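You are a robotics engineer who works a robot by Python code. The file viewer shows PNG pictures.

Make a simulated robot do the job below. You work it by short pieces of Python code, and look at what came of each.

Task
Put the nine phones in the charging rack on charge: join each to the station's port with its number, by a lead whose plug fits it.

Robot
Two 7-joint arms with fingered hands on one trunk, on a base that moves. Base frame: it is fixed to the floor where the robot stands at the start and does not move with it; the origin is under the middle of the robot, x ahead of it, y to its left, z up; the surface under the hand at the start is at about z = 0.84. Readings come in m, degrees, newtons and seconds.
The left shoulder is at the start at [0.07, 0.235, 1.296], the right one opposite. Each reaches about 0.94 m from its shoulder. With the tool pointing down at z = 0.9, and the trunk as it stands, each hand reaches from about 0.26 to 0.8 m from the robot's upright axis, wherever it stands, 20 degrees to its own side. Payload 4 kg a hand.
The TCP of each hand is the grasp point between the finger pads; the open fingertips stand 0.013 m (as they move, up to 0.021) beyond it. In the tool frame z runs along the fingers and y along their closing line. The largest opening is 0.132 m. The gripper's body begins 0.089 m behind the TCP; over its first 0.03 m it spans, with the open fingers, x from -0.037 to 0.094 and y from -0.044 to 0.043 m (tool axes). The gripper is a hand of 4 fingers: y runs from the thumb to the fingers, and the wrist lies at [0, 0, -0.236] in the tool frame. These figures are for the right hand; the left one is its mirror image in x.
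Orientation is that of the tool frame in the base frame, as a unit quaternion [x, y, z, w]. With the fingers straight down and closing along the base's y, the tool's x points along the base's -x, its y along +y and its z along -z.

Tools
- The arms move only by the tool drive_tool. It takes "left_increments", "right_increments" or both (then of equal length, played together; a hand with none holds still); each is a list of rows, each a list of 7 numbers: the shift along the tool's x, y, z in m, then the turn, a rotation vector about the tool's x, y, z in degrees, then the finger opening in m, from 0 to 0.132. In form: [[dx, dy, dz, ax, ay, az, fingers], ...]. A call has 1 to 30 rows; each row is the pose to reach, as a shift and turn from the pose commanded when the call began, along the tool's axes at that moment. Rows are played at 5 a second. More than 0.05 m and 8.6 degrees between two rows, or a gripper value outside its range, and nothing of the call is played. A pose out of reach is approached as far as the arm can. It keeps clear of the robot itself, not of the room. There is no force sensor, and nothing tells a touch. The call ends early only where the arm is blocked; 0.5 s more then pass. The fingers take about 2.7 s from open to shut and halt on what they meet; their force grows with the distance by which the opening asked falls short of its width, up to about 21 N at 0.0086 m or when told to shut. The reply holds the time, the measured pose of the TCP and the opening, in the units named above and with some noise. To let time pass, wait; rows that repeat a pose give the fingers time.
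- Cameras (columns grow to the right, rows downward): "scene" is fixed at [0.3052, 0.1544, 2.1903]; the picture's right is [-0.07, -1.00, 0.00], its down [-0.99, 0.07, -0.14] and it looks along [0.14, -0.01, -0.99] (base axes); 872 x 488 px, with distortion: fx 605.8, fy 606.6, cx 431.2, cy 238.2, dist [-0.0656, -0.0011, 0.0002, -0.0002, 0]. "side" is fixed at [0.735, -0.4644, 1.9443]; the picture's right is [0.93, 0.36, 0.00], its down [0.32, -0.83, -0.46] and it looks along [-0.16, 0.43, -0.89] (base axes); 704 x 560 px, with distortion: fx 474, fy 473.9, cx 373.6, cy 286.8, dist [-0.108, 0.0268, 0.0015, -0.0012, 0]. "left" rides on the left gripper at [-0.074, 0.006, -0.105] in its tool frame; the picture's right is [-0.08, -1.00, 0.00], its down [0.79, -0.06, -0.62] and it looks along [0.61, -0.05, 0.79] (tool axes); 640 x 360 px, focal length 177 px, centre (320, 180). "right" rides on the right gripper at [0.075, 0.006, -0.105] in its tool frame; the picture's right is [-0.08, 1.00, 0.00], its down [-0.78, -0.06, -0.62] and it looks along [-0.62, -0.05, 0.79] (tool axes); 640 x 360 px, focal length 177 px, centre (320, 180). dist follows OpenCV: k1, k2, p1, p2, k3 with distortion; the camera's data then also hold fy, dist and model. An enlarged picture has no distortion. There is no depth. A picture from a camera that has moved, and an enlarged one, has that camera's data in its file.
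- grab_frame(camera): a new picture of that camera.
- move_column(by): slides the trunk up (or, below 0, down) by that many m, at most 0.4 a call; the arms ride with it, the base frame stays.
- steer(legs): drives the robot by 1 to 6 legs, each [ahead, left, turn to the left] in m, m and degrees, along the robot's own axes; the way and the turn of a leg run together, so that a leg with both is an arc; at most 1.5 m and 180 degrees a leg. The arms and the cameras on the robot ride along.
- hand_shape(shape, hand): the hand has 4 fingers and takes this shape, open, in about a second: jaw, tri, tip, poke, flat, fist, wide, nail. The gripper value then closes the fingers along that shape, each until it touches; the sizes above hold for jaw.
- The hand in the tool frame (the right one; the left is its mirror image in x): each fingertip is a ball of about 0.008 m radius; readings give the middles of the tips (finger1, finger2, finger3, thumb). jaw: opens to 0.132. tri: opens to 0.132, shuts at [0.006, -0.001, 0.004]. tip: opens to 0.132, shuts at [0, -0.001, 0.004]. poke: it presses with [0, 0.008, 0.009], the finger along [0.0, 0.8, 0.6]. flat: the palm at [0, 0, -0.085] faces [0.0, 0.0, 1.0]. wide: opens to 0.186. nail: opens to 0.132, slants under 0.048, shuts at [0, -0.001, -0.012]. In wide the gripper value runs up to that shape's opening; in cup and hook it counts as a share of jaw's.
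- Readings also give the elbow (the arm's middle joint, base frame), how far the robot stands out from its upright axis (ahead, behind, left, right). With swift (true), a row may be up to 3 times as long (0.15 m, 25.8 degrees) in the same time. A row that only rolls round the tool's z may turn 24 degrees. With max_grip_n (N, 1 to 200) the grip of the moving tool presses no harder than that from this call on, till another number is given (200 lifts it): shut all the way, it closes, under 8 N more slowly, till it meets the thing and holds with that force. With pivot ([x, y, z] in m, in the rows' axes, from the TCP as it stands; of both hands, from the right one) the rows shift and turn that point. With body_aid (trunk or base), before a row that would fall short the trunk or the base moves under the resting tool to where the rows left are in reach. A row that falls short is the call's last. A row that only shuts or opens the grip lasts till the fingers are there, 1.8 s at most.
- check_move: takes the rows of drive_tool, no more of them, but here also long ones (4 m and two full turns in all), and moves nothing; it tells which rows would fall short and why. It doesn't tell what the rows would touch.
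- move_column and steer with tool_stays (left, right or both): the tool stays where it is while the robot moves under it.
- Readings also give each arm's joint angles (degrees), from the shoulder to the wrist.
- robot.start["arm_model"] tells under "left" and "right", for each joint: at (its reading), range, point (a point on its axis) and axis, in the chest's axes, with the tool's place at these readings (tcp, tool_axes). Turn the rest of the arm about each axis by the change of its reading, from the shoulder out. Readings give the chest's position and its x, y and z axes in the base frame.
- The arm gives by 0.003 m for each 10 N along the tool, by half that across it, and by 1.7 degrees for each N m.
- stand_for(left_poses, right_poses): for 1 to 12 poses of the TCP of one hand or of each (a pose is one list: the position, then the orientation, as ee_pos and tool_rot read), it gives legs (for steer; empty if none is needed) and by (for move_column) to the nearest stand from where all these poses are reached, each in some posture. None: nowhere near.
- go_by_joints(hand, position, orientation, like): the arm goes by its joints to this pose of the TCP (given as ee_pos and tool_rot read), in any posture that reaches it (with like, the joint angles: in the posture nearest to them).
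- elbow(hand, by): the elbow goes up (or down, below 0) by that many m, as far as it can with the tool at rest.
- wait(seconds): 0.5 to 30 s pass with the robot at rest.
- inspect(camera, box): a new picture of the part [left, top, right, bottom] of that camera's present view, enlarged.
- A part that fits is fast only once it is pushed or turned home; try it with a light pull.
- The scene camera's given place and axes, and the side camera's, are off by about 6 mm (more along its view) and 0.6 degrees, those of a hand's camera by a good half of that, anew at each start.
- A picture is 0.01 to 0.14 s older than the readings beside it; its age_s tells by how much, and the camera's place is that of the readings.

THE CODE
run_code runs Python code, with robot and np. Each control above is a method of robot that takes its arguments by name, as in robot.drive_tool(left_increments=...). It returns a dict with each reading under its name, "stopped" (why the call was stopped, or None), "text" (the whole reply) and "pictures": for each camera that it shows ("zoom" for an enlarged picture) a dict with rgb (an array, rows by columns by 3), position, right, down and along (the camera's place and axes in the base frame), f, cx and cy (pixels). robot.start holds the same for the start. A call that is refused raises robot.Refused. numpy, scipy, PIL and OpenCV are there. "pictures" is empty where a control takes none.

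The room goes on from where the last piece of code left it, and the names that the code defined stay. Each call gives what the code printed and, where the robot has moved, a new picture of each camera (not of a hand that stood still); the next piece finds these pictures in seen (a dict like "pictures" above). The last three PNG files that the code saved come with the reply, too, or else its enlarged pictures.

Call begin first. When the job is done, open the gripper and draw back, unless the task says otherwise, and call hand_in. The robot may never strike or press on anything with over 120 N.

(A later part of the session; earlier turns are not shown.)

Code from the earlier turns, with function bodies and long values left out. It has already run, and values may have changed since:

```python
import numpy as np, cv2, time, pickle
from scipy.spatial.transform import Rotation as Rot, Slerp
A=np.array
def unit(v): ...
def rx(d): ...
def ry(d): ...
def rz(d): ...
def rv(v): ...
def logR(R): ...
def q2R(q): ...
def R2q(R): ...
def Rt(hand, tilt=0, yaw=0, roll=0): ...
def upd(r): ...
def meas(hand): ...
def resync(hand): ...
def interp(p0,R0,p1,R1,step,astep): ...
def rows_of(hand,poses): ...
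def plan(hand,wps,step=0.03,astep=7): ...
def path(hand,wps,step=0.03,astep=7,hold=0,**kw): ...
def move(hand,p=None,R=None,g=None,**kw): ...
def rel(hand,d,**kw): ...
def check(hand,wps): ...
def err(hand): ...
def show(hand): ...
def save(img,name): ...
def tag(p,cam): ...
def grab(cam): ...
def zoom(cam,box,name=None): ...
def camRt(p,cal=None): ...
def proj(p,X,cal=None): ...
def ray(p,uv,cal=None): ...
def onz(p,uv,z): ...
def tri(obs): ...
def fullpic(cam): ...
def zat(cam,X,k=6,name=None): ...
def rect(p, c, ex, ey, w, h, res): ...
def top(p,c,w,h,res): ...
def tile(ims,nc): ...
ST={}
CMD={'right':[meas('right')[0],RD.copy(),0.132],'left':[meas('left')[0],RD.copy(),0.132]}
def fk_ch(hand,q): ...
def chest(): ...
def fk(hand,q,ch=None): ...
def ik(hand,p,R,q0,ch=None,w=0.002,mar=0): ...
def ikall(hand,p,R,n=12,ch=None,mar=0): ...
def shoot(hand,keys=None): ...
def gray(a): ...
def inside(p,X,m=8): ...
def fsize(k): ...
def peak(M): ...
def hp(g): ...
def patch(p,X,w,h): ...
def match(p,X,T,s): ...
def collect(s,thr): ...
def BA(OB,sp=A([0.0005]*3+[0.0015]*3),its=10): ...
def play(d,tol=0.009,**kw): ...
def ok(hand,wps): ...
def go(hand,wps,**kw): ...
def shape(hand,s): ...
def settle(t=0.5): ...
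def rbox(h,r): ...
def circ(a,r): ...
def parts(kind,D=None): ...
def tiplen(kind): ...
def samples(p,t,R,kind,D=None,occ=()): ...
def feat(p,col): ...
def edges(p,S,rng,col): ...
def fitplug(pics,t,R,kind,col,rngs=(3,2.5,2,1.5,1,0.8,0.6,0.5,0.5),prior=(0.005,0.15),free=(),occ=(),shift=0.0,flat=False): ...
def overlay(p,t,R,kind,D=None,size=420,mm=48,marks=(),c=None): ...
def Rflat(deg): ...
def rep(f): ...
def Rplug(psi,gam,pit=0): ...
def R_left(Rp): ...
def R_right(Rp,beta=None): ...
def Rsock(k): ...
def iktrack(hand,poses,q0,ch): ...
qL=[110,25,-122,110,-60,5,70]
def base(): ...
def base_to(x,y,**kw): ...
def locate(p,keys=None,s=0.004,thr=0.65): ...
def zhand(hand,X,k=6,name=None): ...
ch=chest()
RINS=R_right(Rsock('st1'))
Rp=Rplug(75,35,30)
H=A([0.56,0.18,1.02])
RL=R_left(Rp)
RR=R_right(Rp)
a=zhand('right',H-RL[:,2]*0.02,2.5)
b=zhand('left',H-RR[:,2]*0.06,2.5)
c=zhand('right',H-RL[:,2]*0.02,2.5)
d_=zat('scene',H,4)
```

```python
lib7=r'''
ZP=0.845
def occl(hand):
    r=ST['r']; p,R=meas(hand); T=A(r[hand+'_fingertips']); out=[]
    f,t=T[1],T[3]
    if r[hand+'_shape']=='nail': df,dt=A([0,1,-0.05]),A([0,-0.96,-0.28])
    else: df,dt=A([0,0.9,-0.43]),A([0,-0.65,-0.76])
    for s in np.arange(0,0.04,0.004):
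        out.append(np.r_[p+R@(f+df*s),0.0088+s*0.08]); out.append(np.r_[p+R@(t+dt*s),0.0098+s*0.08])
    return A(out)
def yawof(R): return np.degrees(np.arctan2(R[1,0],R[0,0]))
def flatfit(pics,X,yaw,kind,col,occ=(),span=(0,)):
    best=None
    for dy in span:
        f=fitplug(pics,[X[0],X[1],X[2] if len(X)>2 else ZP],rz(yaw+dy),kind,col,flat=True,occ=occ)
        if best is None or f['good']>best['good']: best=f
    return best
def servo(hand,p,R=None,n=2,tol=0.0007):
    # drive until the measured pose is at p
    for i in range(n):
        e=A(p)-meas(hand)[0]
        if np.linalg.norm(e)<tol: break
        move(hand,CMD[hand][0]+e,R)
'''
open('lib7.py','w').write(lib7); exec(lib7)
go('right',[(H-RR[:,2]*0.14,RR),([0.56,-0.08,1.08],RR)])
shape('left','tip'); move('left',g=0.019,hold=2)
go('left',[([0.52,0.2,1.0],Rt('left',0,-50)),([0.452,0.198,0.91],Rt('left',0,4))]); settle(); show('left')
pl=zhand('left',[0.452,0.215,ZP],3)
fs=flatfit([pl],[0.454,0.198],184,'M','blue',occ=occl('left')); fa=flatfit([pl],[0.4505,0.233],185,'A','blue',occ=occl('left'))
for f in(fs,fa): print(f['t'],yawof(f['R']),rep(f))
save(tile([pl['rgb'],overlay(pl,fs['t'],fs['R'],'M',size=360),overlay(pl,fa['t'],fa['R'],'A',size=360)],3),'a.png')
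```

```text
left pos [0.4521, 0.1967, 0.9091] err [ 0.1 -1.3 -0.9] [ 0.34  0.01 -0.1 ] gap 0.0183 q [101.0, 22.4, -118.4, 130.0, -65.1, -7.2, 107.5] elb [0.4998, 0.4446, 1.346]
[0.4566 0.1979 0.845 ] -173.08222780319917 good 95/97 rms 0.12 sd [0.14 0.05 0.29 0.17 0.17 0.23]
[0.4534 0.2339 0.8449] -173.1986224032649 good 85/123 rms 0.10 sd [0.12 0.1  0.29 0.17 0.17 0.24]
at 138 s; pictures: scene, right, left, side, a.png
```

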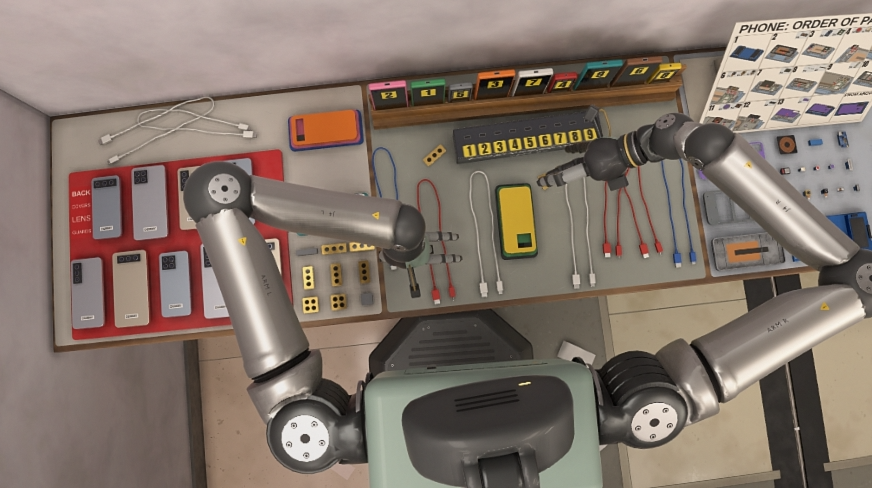

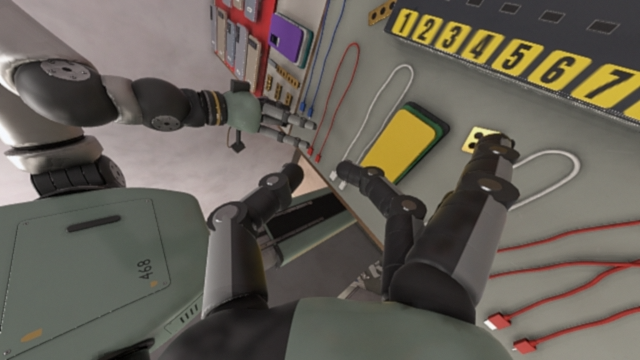

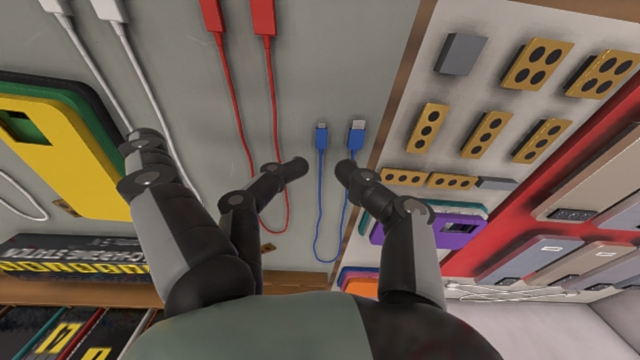

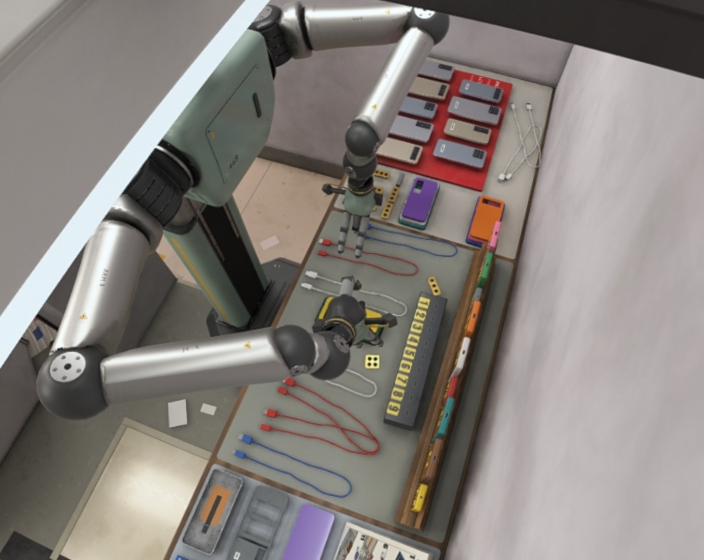

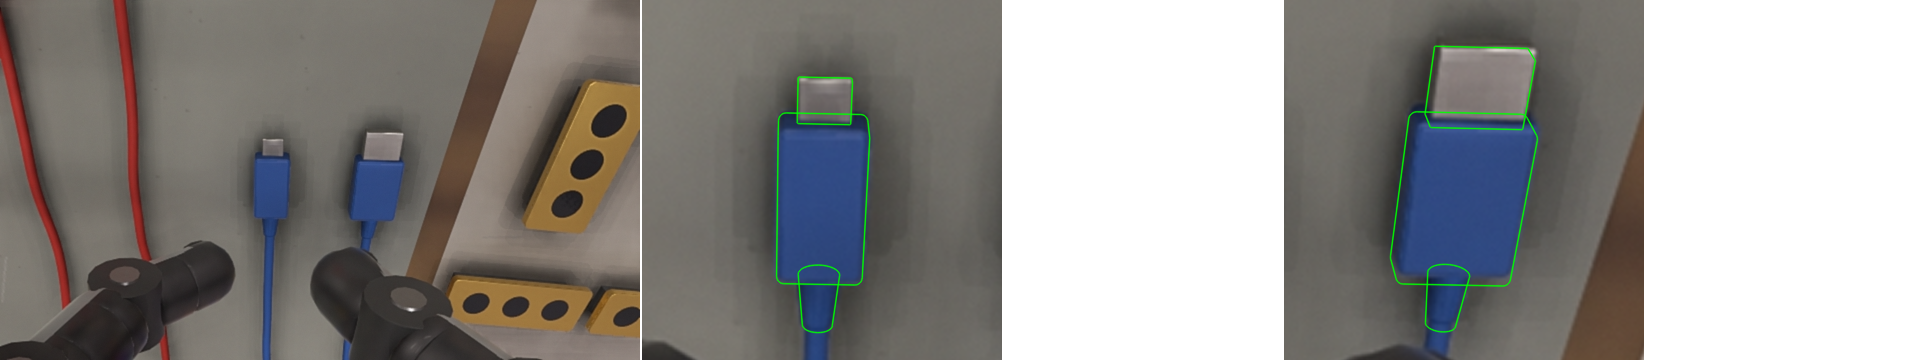

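```python
def grasp_pose(f,da=0.005):
    return f['t']+f['R'][:,0]*da, Rt('left',0,yawof(f['R'])-180)
gp,Rg=grasp_pose(fs)
gp=gp+Rg[:,1]*0.001
move('left',[gp[0],gp[1],0.866],Rg); servo('left',[gp[0],gp[1],0.866]); show('left')
ims=[]
for dz in [0.006,0.003,0.002,0.001,0.001]:
    rel('left',[0,0,-dz]); r=ST['r']; print(round(CMD['left'][0][2],4),r['left_ee_pos'],r['left_fingertips'][1],r['left_fingertips'][3],r['left_finger_gap'])
    pz=zoom('left',[267,130,373,190]); ims.append(pz['rgb'])
save(tile(ims,2),'a.png')
```

```text
left pos [0.4511, 0.197, 0.8677] err [ 1.3 -1.8  0.1] [ 0.36 -0.32 -0.04] gap 0.0183 q [96.0, 21.1, -121.7, 126.6, -62.9, -12.8, 107.9] elb [0.508, 0.4355, 1.3163]
0.8616 [0.4505, 0.1979, 0.8612] [0.0005, 0.0167, 0.0057] [0.0004, -0.0192, 0.0047] 0.0183
0.8586 [0.4506, 0.1985, 0.8569] [0.0005, 0.0167, 0.0057] [0.0004, -0.0192, 0.0047] 0.0183
0.8566 [0.4518, 0.1975, 0.8568] [0.0005, 0.0167, 0.0057] [0.0004, -0.0192, 0.0047] 0.0183
0.8556 [0.4518, 0.1964, 0.8554] [0.0005, 0.0167, 0.0057] [0.0004, -0.0192, 0.0047] 0.0183
0.8546 [0.4513, 0.1973, 0.8537] [0.0005, 0.0167, 0.0057] [0.0004, -0.0192, 0.0047] 0.0183
at 144 s; pictures: scene, left, side, a.png
```

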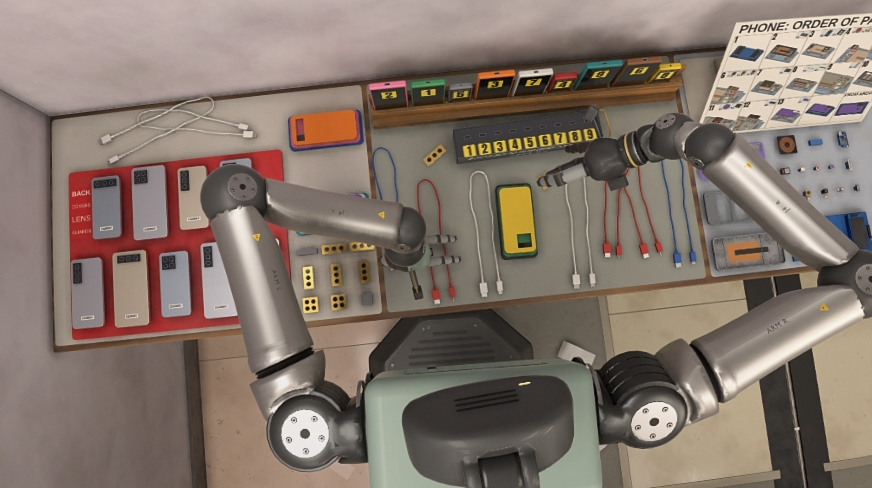

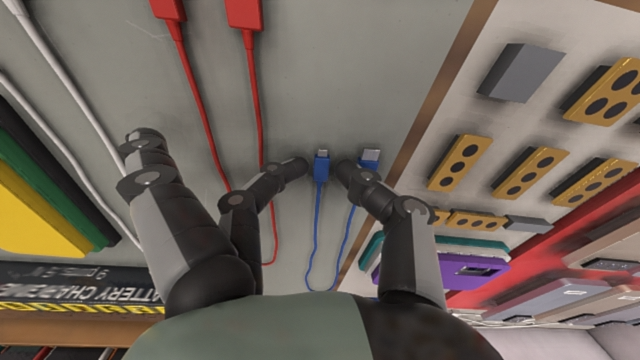

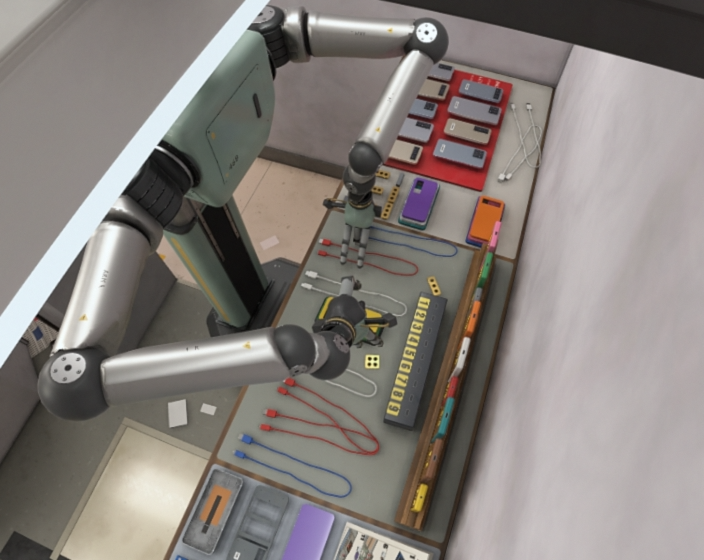

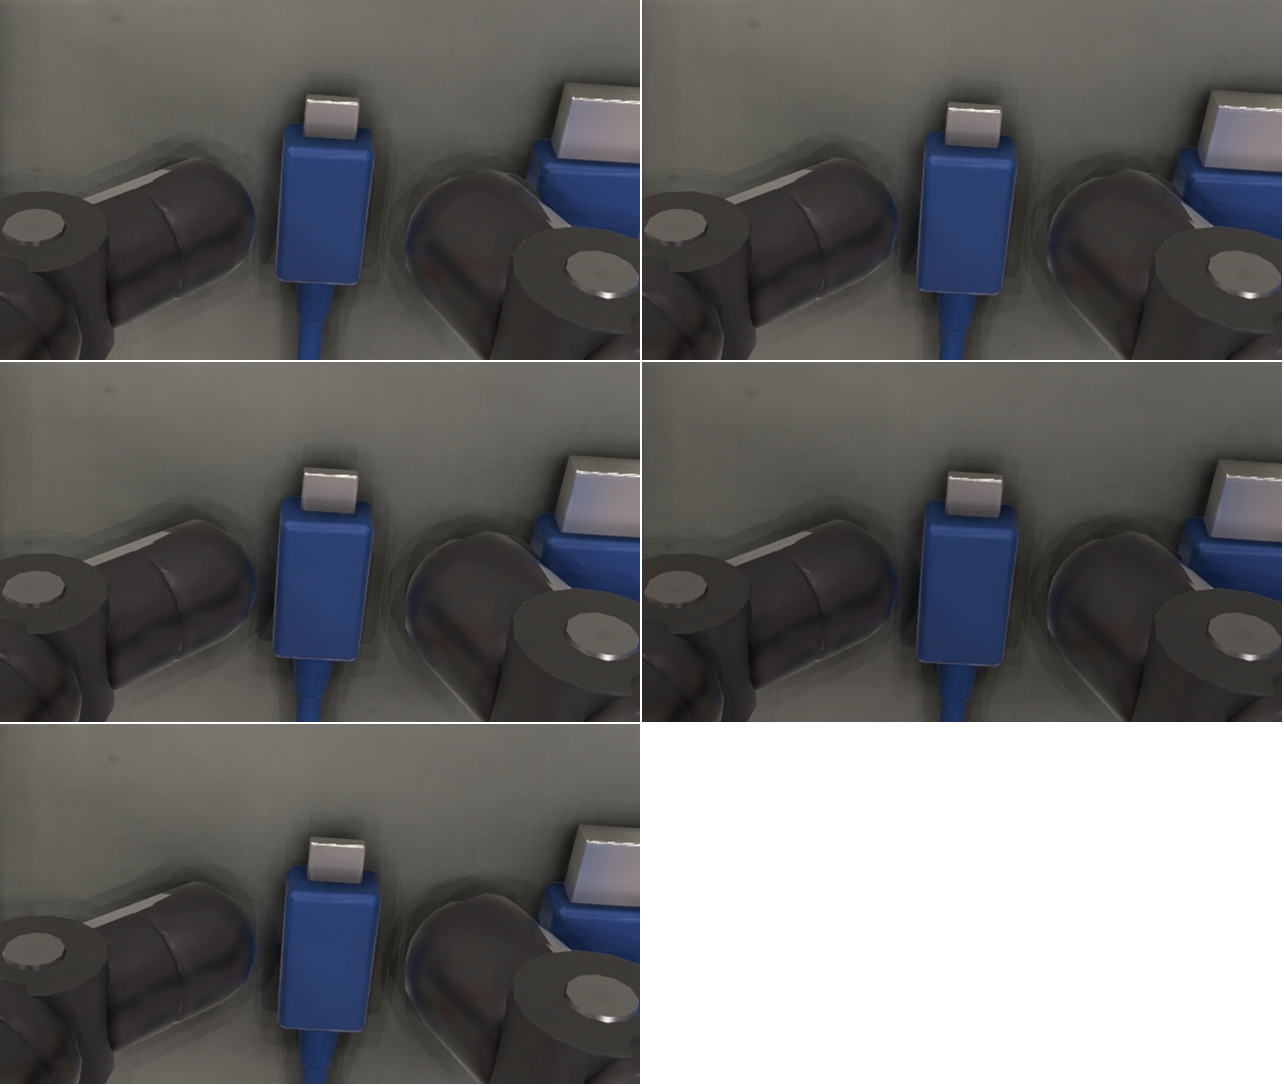

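```python
ims=[]
for dz in [0.001,0.001]:
    rel('left',[0,0,-dz]); r=ST['r']; print(round(CMD['left'][0][2],4),r['left_ee_pos'],r['left_fingertips'][1],r['left_fingertips'][3],r['left_finger_gap'])
    pz=zoom('left',[267,130,373,190]); ims.append(pz['rgb'])
r=move('left',g=0.0,hold=5,max_grip_n=8); print(r['left_ee_pos'],r['left_fingertips'][1],r['left_fingertips'][3],r['left_finger_gap'])
pz=zoom('left',[267,130,373,190]); ims.append(pz['rgb'])
r=rel('left',[0,0,0.016],step=0.004); print(r['left_ee_pos'],r['left_fingertips'][1],r['left_fingertips'][3],r['left_finger_gap'])
pz=zoom('left',[267,130,373,190]); ims.append(pz['rgb'])
save(tile(ims,2),'a.png')
```

```text
0.8536 [0.4514, 0.1973, 0.8534] [0.0005, 0.0167, 0.0057] [0.0004, -0.0192, 0.0047] 0.0184
0.8526 [0.4514, 0.1973, 0.8534] [0.0005, 0.0167, 0.0057] [0.0004, -0.0192, 0.0047] 0.0189
[0.4515, 0.1978, 0.8536] [0.0004, 0.01, 0.0053] [-0.0004, -0.0154, 0.0032] 0.0083
[0.4513, 0.1977, 0.8674] [0.0004, 0.0042, 0.0026] [-0.0004, -0.0094, 0.0025] 0.0023
at 148 s; pictures: scene, left, side, a.png
```

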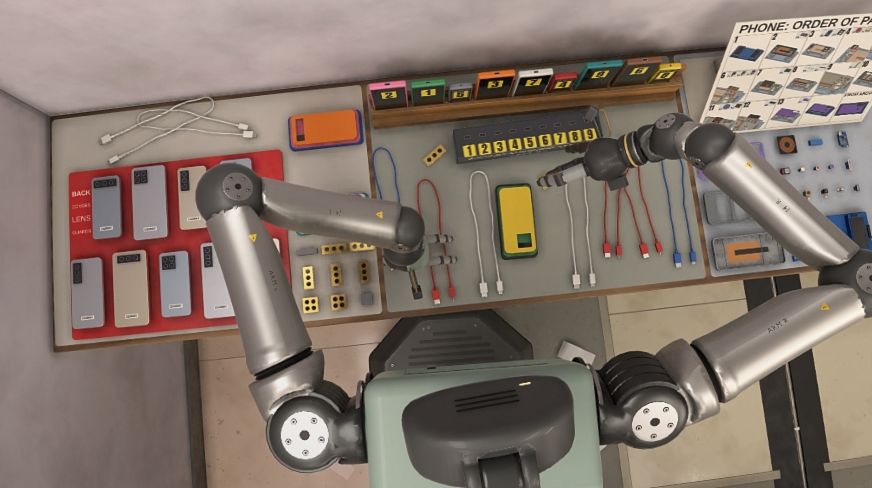

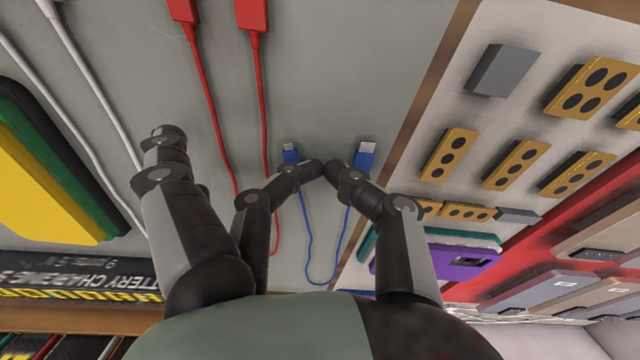

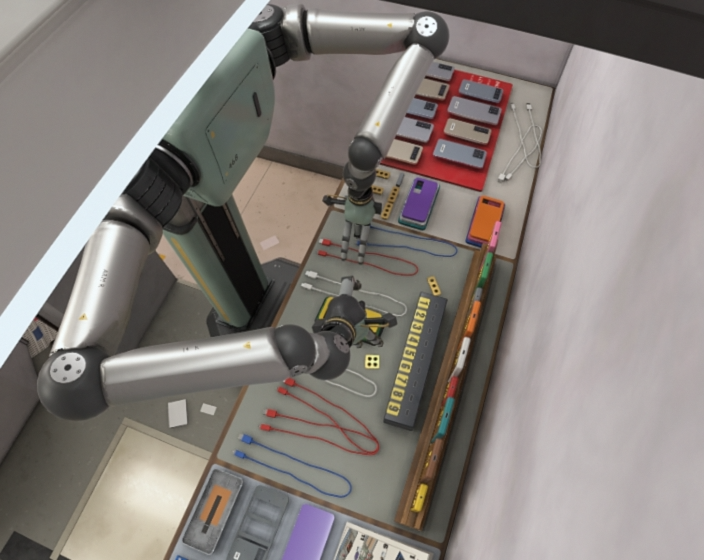

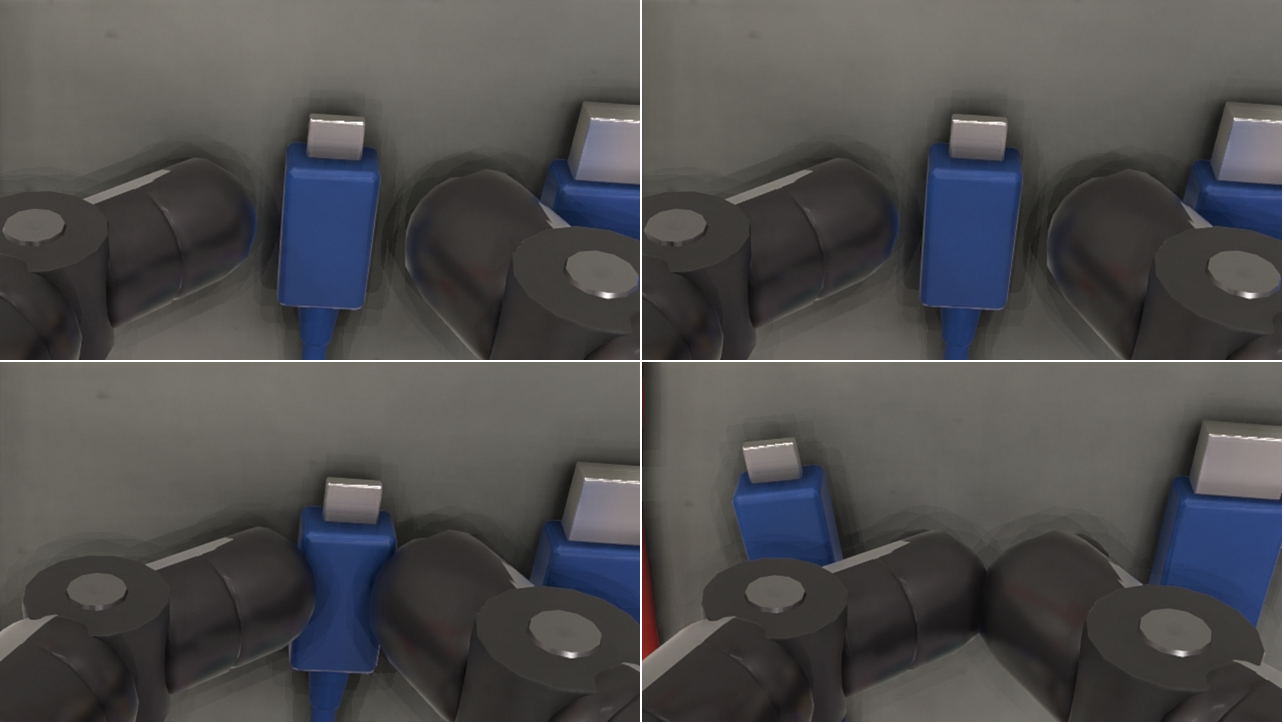

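```python
lib8=r'''
def multifit(pics,t,R,kind,col,n=5,jit=0.0015,**kw):
    best=fitplug(pics,t,R,kind,col,**kw); rs=np.random.RandomState(1)
    kw2=dict(kw); kw2['rngs']=(1.2,1,0.8,0.6,0.5,0.5)
    for i in range(n):
        d=[[1,0,0],[-1,0,0],[0,1,0],[0,-1,0],[0,0,1],[0,0,-1]][i%6]
        if kw.get('flat') and d[2]: continue
        f=fitplug(pics,best['t']+best['R']@A(d)*jit,best['R'],kind,col,**kw2)
        if f['good']>best['good']+1: best=f
    return best
def flatfit(pics,X,yaw,kind,col,occ=(),span=(0,)):
    best=None
    for dy in span:
        f=multifit(pics,[X[0],X[1],X[2] if len(X)>2 else ZP],rz(yaw+dy),kind,col,n=4,flat=True,occ=occ)
        if best is None or f['good']>best['good']: best=f
    return best
def fing(hand):
    r=ST['r']; return 'pos %s f2 %s th %s gap %s'%(r[hand+'_ee_pos'],r[hand+'_fingertips'][1],r[hand+'_fingertips'][3],r[hand+'_finger_gap'])
'''
open('lib8.py','w').write(lib8); exec(lib8)
move('left',[0.449,0.225,0.90],step=0.015); shape('left','nail'); move('left',g=0.026,hold=3)
move('left',[0.447,0.233,0.875]); print(fing('left'))
pl=zhand('left',[0.452,0.215,ZP],3)
fa=flatfit([pl],[0.4525,0.234],186.8,'A','blue',occ=occl('left')); print(fa['t'],yawof(fa['R']),rep(fa))
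save(tile([pl['rgb'],overlay(pl,fa['t'],fa['R'],'A',size=360)],2),'a.png')
```

```text
pos [0.4478, 0.2322, 0.8747] f2 [-0.0008, 0.0201, -0.0112] th [-0.0003, -0.0232, -0.0129] gap 0.0256
[0.4524 0.2332 0.8452] -173.73506143314336 good 103/119 rms 0.10 sd [0.17 0.05 0.25 0.17 0.17 0.17]
at 154 s; pictures: scene, left, side, a.png
```

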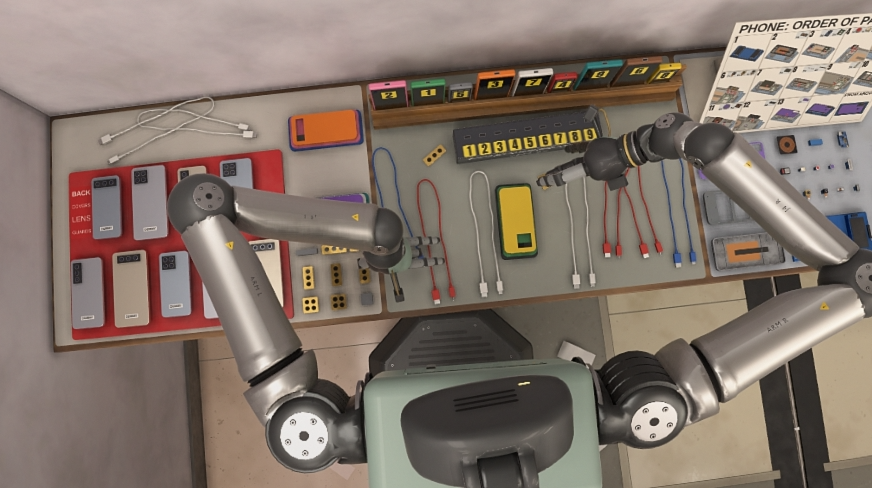

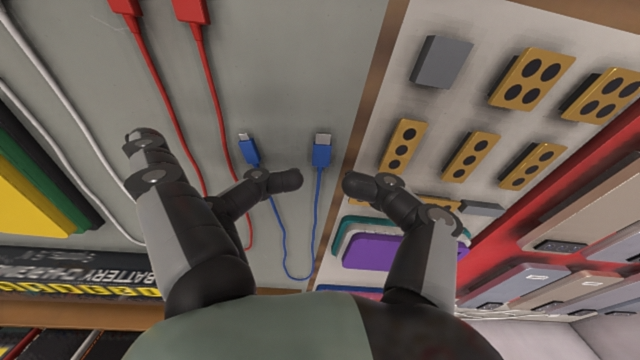

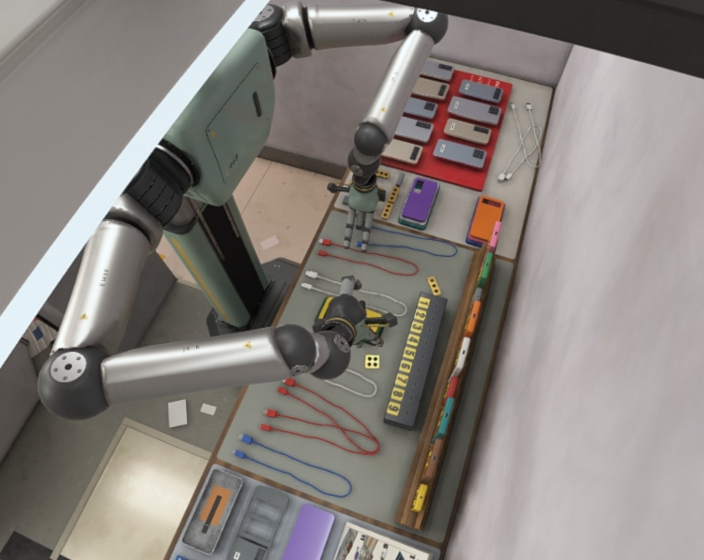

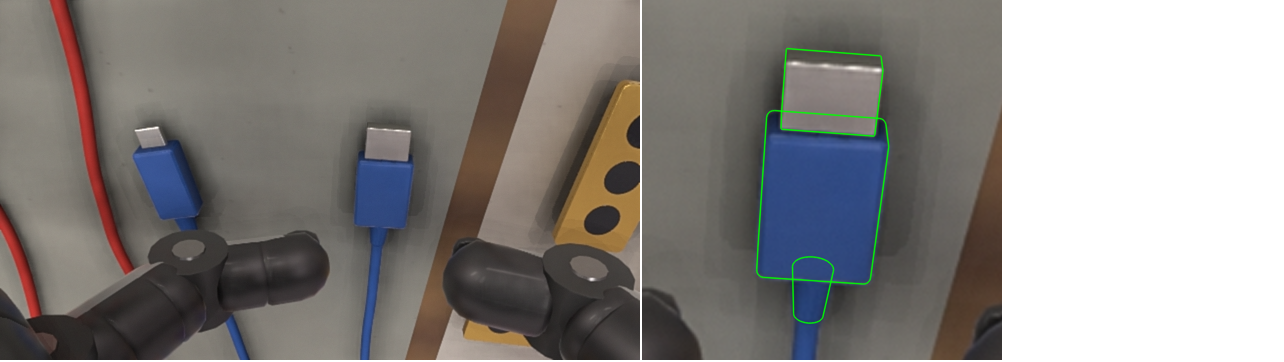

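```python
gp,Rg=grasp_pose(fa,0.004)
gp=gp+Rg[:,1]*0.0008
move('left',[gp[0],gp[1],0.848],Rg); servo('left',[gp[0],gp[1],0.848]); print(fing('left'),CMD['left'][0])
ims=[]
off=CMD['left'][0][2]-meas('left')[0][2]
for z in [0.841,0.839,0.838,0.837,0.836]:
    move('left',np.r_[CMD['left'][0][:2],z]); print(z,fing('left'))
    if z<0.8385:
        pz=zoom('left',[267,145,373,205]); ims.append(pz['rgb'])
r=move('left',g=0.0,hold=5,max_grip_n=5); print(fing('left'))
pz=zoom('left',[267,145,373,205]); ims.append(pz['rgb'])
r=rel('left',[0,0,0.016],step=0.008); print(fing('left'))
pz=zoom('left',[267,145,373,205]); ims.append(pz['rgb'])
save(tile(ims,2),'a.png')
```

```text
pos [0.4484, 0.2322, 0.8467] f2 [-0.0008, 0.0201, -0.0112] th [-0.0003, -0.0232, -0.0129] gap 0.0256 [0.4472 0.2337 0.8477]
0.841 pos [0.4489, 0.2323, 0.8414] f2 [-0.0008, 0.0201, -0.0112] th [-0.0003, -0.0232, -0.0129] gap 0.0256
0.839 pos [0.4483, 0.2336, 0.8378] f2 [-0.0008, 0.0201, -0.0112] th [-0.0003, -0.0232, -0.0129] gap 0.0256
0.838 pos [0.4483, 0.2338, 0.8373] f2 [-0.0008, 0.0201, -0.0112] th [-0.0003, -0.0232, -0.0129] gap 0.0256
0.837 pos [0.4485, 0.2327, 0.8374] f2 [-0.0008, 0.0201, -0.0112] th [-0.0003, -0.0232, -0.0129] gap 0.0261
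0.836 pos [0.4485, 0.2328, 0.8373] f2 [-0.0001, 0.0218, -0.0104] th [-0.0003, -0.0232, -0.0129] gap 0.0267
pos [0.4486, 0.2315, 0.8385] f2 [0.0005, 0.0114, -0.011] th [0.0005, -0.016, -0.014] gap 0.0121
pos [0.4479, 0.2324, 0.8522] f2 [0.0, 0.0134, -0.0113] th [0.0005, -0.016, -0.014] gap 0.012
at 161 s; pictures: scene, left, side, a.png
```

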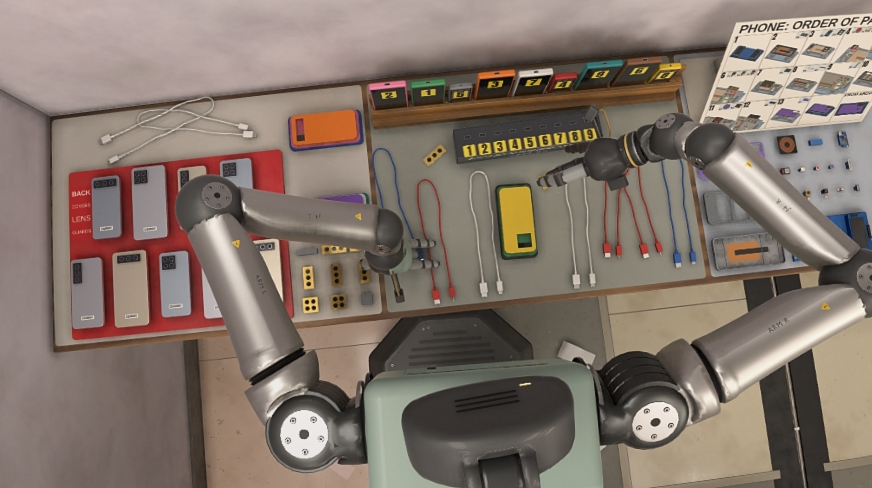

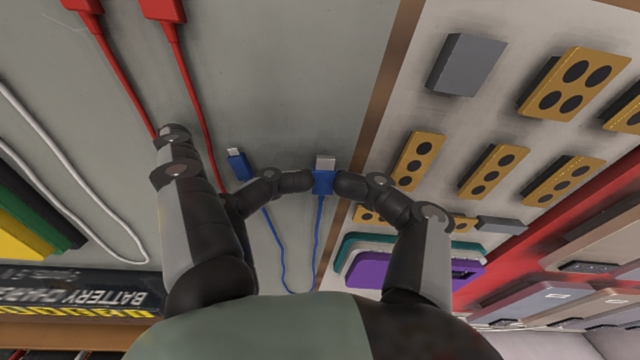

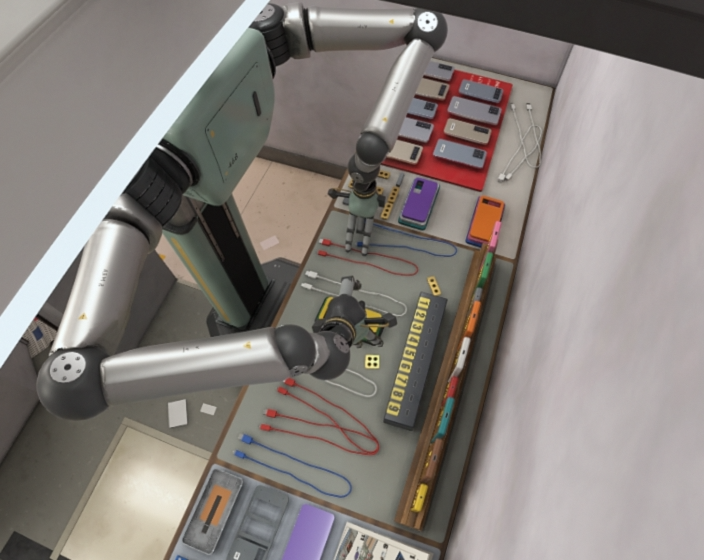

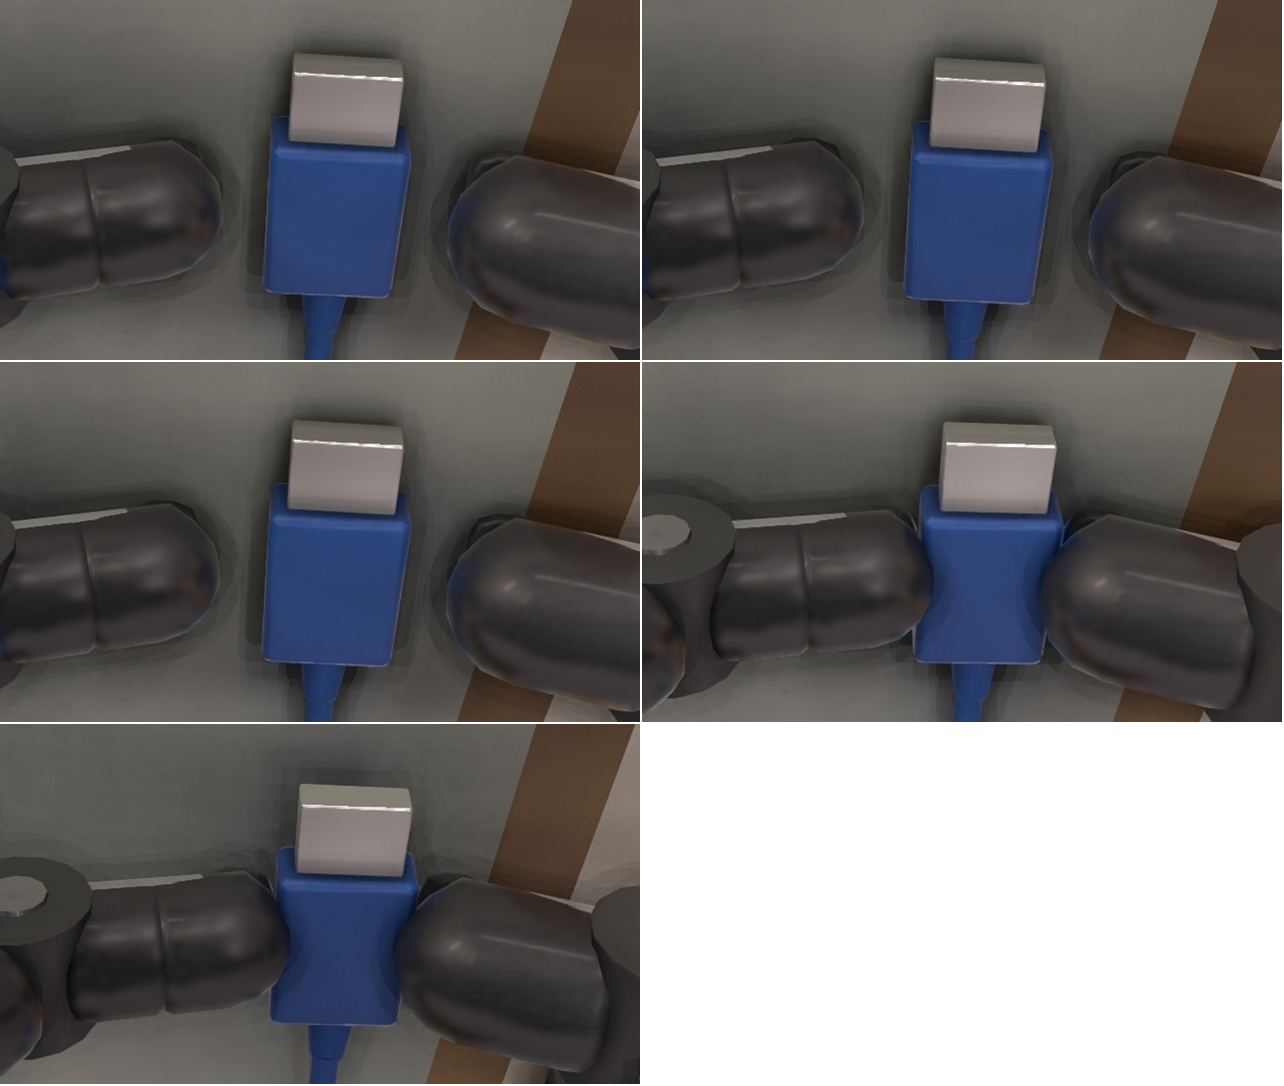

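```python
lib9=r'''
def inhand(hand,f):
    p,R=meas(hand); return R.T@(f['t']-p), R.T@f['R']
def fromhand(hand,ih):
    p,R=meas(hand); return p+R@ih[0], R@ih[1]
def euler(R): return Rot.from_matrix(R).as_euler('xyz',degrees=True).round(1)
RIH_L=A([[-1,0,0],[0,1,0],[0,0,-1.]])
def look_left(kind,col,ih,extra=(),**kw):
    t,R=fromhand('left',ih); p=zhand('left',t,6)
    f=multifit([p]+list(extra),t,R,kind,col,occ=occl('left'),**kw); return f,p
'''
open('lib9.py','w').write(lib9); exec(lib9)
IHL=(A([0.004,-0.001,-0.0075]),RIH_L)
f,p=look_left('A','blue',IHL,prior=(0.002,0.1)); IHL=inhand('left',f); print(IHL[0],euler(RIH_L.T@IHL[1]),rep(f))
o1=overlay(p,f['t'],f['R'],'A')
Rp=Rplug(75,35,30); H=A([0.57,0.20,1.0]); RL=R_left(Rp)
go('left',[([0.47,0.233,0.92],None),([0.54,0.22,0.98],Rt('left',0,-60)),(H,RL)],step=0.012,astep=4); print(fing('left'))
settle(1.0)
f,p=look_left('A','blue',IHL,prior=(0.002,0.1)); IHL=inhand('left',f); print(IHL[0],euler(RIH_L.T@IHL[1]),rep(f))
pr=zhand('right',H-[0,0,0.03],3)
save(tile([o1,overlay(p,f['t'],f['R'],'A'),pr['rgb'],zat('scene',H-[0,0,0.05],3)['rgb']],2),'a.png')
```

```text
[ 0.0044 -0.0035 -0.0074] [ 2.4 -1.5  0.2] good 72/87 rms 0.08 sd [0.37 0.09 0.49 0.85 0.68 0.22]
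pos [0.5706, 0.1982, 1.0002] f2 [-0.0002, 0.0127, -0.0112] th [0.0005, -0.016, -0.014] gap 0.0114
[ 0.0034 -0.0019 -0.0071] [ 3.9 -7.2  0.1] good 62/67 rms 0.08 sd [0.2  0.62 0.16 0.85 0.59 0.26]
at 171 s; pictures: scene, left, side, a.png
```

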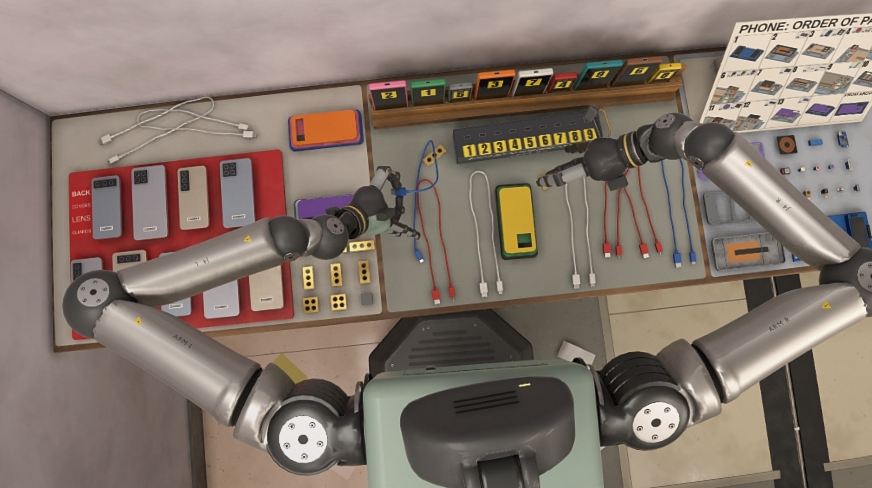

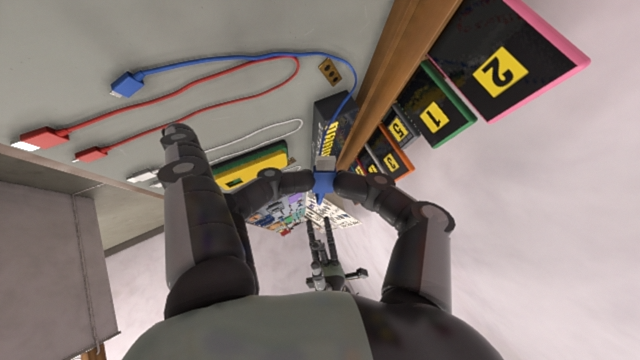

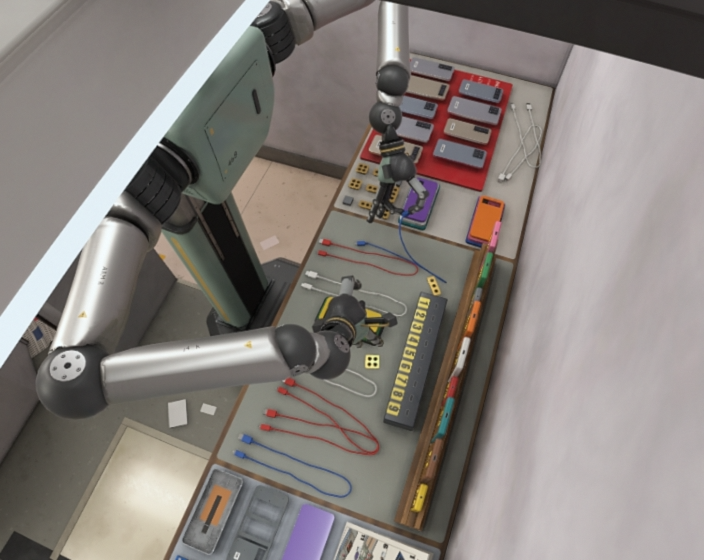

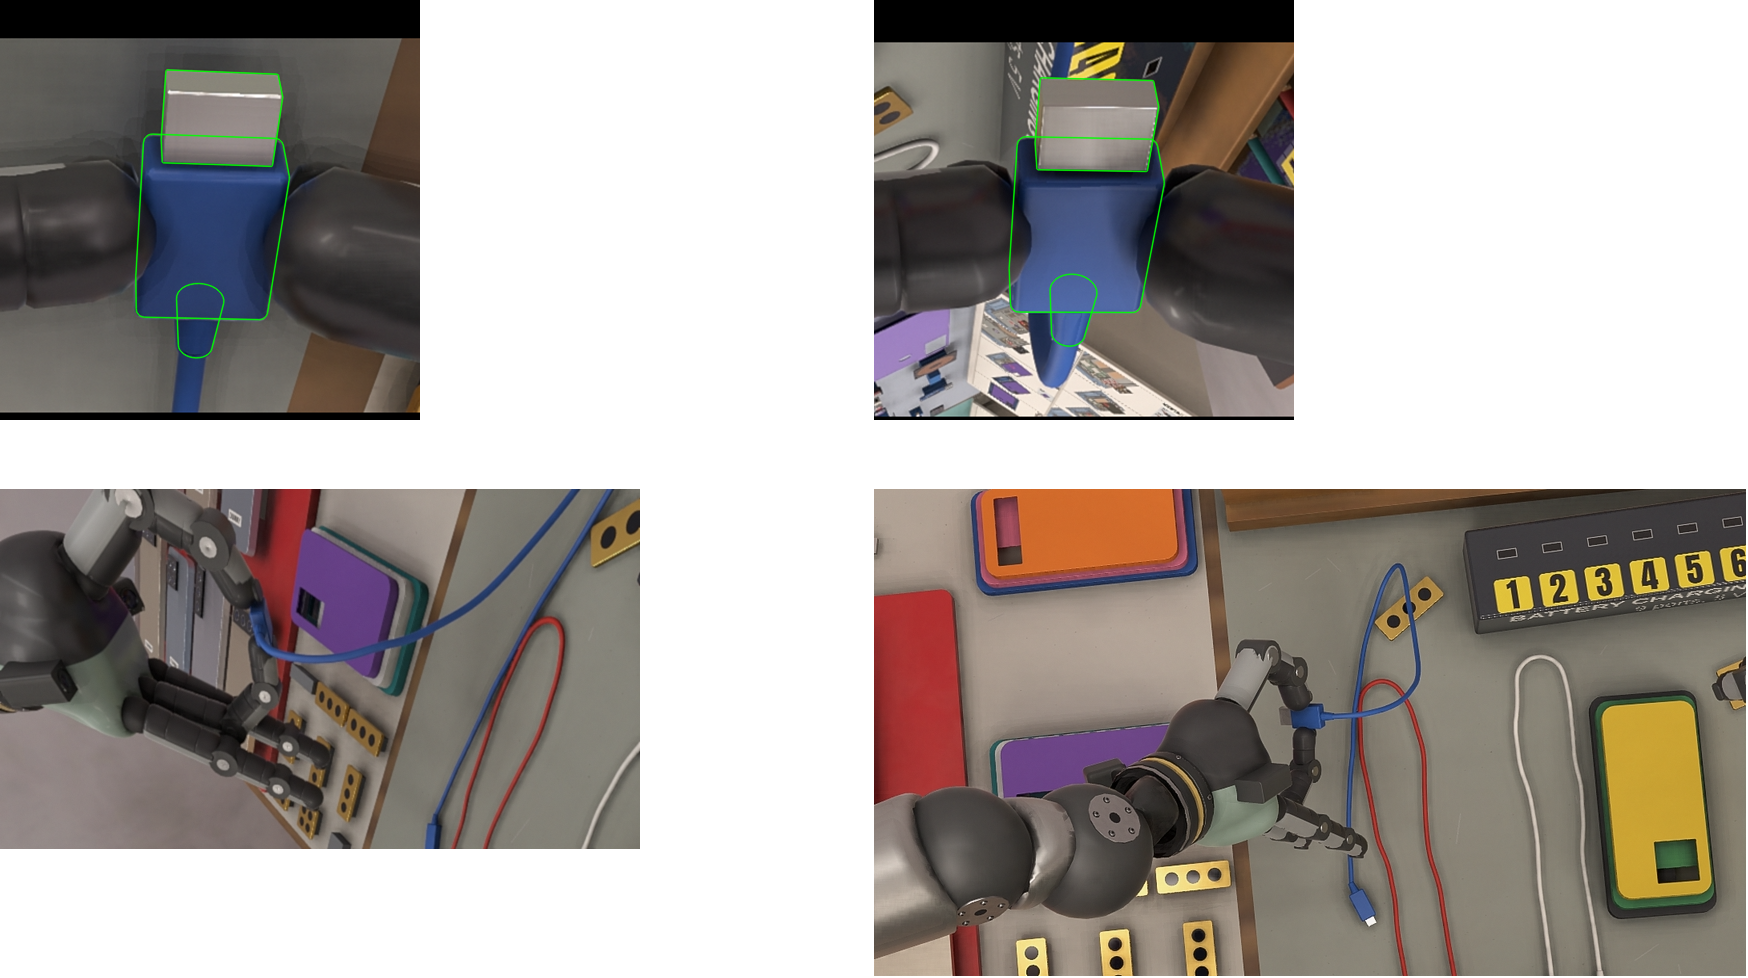

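```python
ch=chest(); qR=ST['r']['right_joint angles']; qL=ST['r']['left_joint angles']
for psi,pit,gam,Hh in [(70,30,55,[0.63,0.18,1.12]),(60,35,55,[0.63,0.18,1.12]),(55,35,65,[0.65,0.17,1.12]),(70,35,50,[0.62,0.15,1.12]),(50,40,55,[0.62,0.15,1.12]),(45,30,60,[0.64,0.15,1.12])]:
    Rp=Rplug(psi,gam,pit); Hh=A(Hh); RL_=R_left(Rp); RR_=R_right(Rp)
    a=iktrack('left',[(Hh,RL_)],qL,ch)[0]; b=iktrack('right',[(Hh-RR_[:,2]*0.1,RR_),(Hh,RR_)],qR,ch)
    print(psi,pit,gam,'L',a[0],a[1],'R',b[0][0],b[0][1],b[1][0],b[1][1])
    print('   ',check('right',[(Hh-RR_[:,2]*0.1,RR_),(Hh,RR_)]).split('\n')[0][:110],'|',check('left',[(Hh,RL_)]).split('\n')[0][:110])
```

```text
70 30 55 L [ 106.   60. -116.  138.  -21.  -33.  -37.] 0.0 R [ 119.   41. -110.  109.  -34.   29. -135.] 0.0 [ 110.   31. -111.  106.  -29.   19. -134.] 0.0
    every row is in reach | every row is in reach
60 35 55 L [ 105.   65. -116.  133.  -15.  -14.  -47.] 0.0 R [ 122.   39. -109.  114.  -39.   22. -121.] 0.0 [ 113.   29. -111.  109.  -33.   12. -122.] 0.0
    every row is in reach | every row is in reach
55 35 65 L [  98.   64. -117.  131.   -1.  -17.  -57.] 0.0 R [ 125.   37. -110.  114.  -41.   17. -125.] 0.0 [ 115.   27. -113.  108.  -36.    8. -126.] 0.0
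    every row is in reach | every row is in reach
70 35 50 L [ 107.   56. -114.  136.  -23.  -27.  -30.] 0.0 R [ 121.   42. -111.  108.  -39.   34. -131.] 0.0 [ 112.   33. -112.  107.  -33.   23. -130.] 0.0
    every row is in reach | every row is in reach
50 40 55 L [ 103.   62. -116.  128.  -11.   -1.  -48.] 0.0 R [ 127.   40. -109.  119.  -45.   19. -109.] 0.0 [ 117.   30. -112.  114.  -39.    8. -110.] 0.0
    every row is in reach | every row is in reach
45 30 60 L [ 103.   60. -116.  126.  -10.   -4.  -59.] 0.0 R [ 125.   46. -110.  127.  -40.    4. -111.] 0.0 [ 115.   34. -113.  118.  -33.   -5. -114.] 0.0
    every row is in reach | every row is in reach
at 171 s; pictures: scene, side
```

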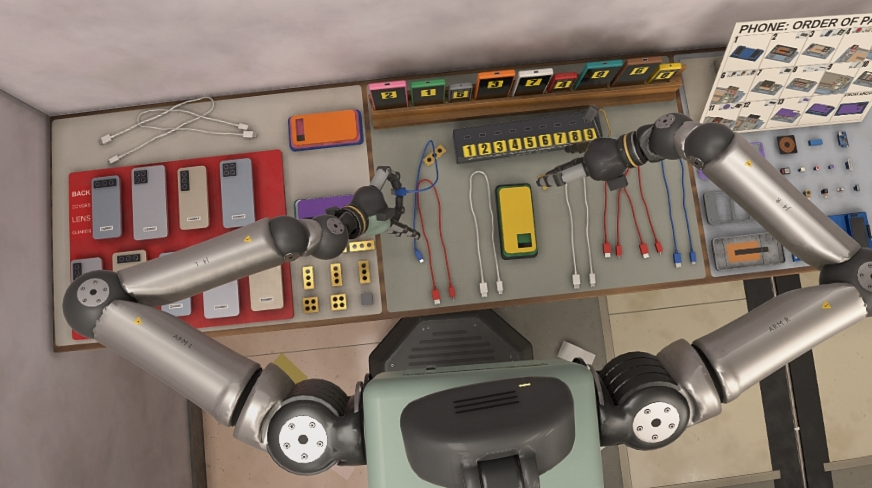

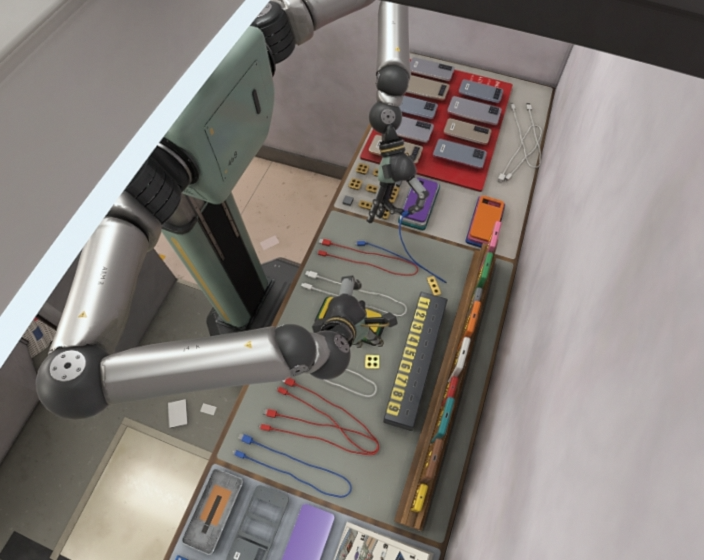

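```python
Rp=Rplug(62,55,30); H=A([0.63,0.20,1.12]); RL=R_left(Rp); RR=R_right(Rp)
go('left',[([0.59,0.21,1.08],None),(H,RL)],step=0.012,astep=4); print(fing('left'))
go('right',[(H-RR[:,2]*0.12+RR[:,0]*0.03,RR)]); show('right'); show('left')
settle(1.0)
t,R=fromhand('left',IHL); pr=zhand('right',t,6)
f,p=look_left('A','blue',IHL,prior=(0.002,0.1)); IHL=inhand('left',f); print(IHL[0],euler(RIH_L.T@IHL[1]),rep(f))
save(tile([overlay(p,f['t'],f['R'],'A'),overlay(pr,f['t'],f['R'],'A'),zhand('right',H-[0,0,0.03],2.5)['rgb'],zat('scene',H-[0,0,0.05],3)['rgb']],2),'a.png')
```

```text
pos [0.6309, 0.1972, 1.1193] f2 [-0.0002, 0.0127, -0.0112] th [0.0005, -0.016, -0.014] gap 0.0111
right pos [0.6365, 0.1285, 1.2203] err [-0.2  0.5 -0.1] [-0.01 -0.21 -0.11] gap 0.024 q [122.2, 39.2, -107.8, 111.2, -35.2, 22.7, -123.6] elb [0.422, -0.3302, 1.4489]
left pos [0.6307, 0.1977, 1.1195] err [ 0.7 -2.3 -0.5] [-0.1  -0.41  0.03] gap 0.011 q [106.9, 68.7, -116.4, 136.4, -18.1, -18.3, -48.7] elb [0.3243, 0.6513, 1.3366]
[ 0.0035 -0.0037 -0.0064] [  6.7 -11.1  -0.7] good 64/70 rms 0.05 sd [0.16 0.56 0.05 0.8  0.46 0.23]
at 179 s; pictures: scene, right, left, side, a.png
```

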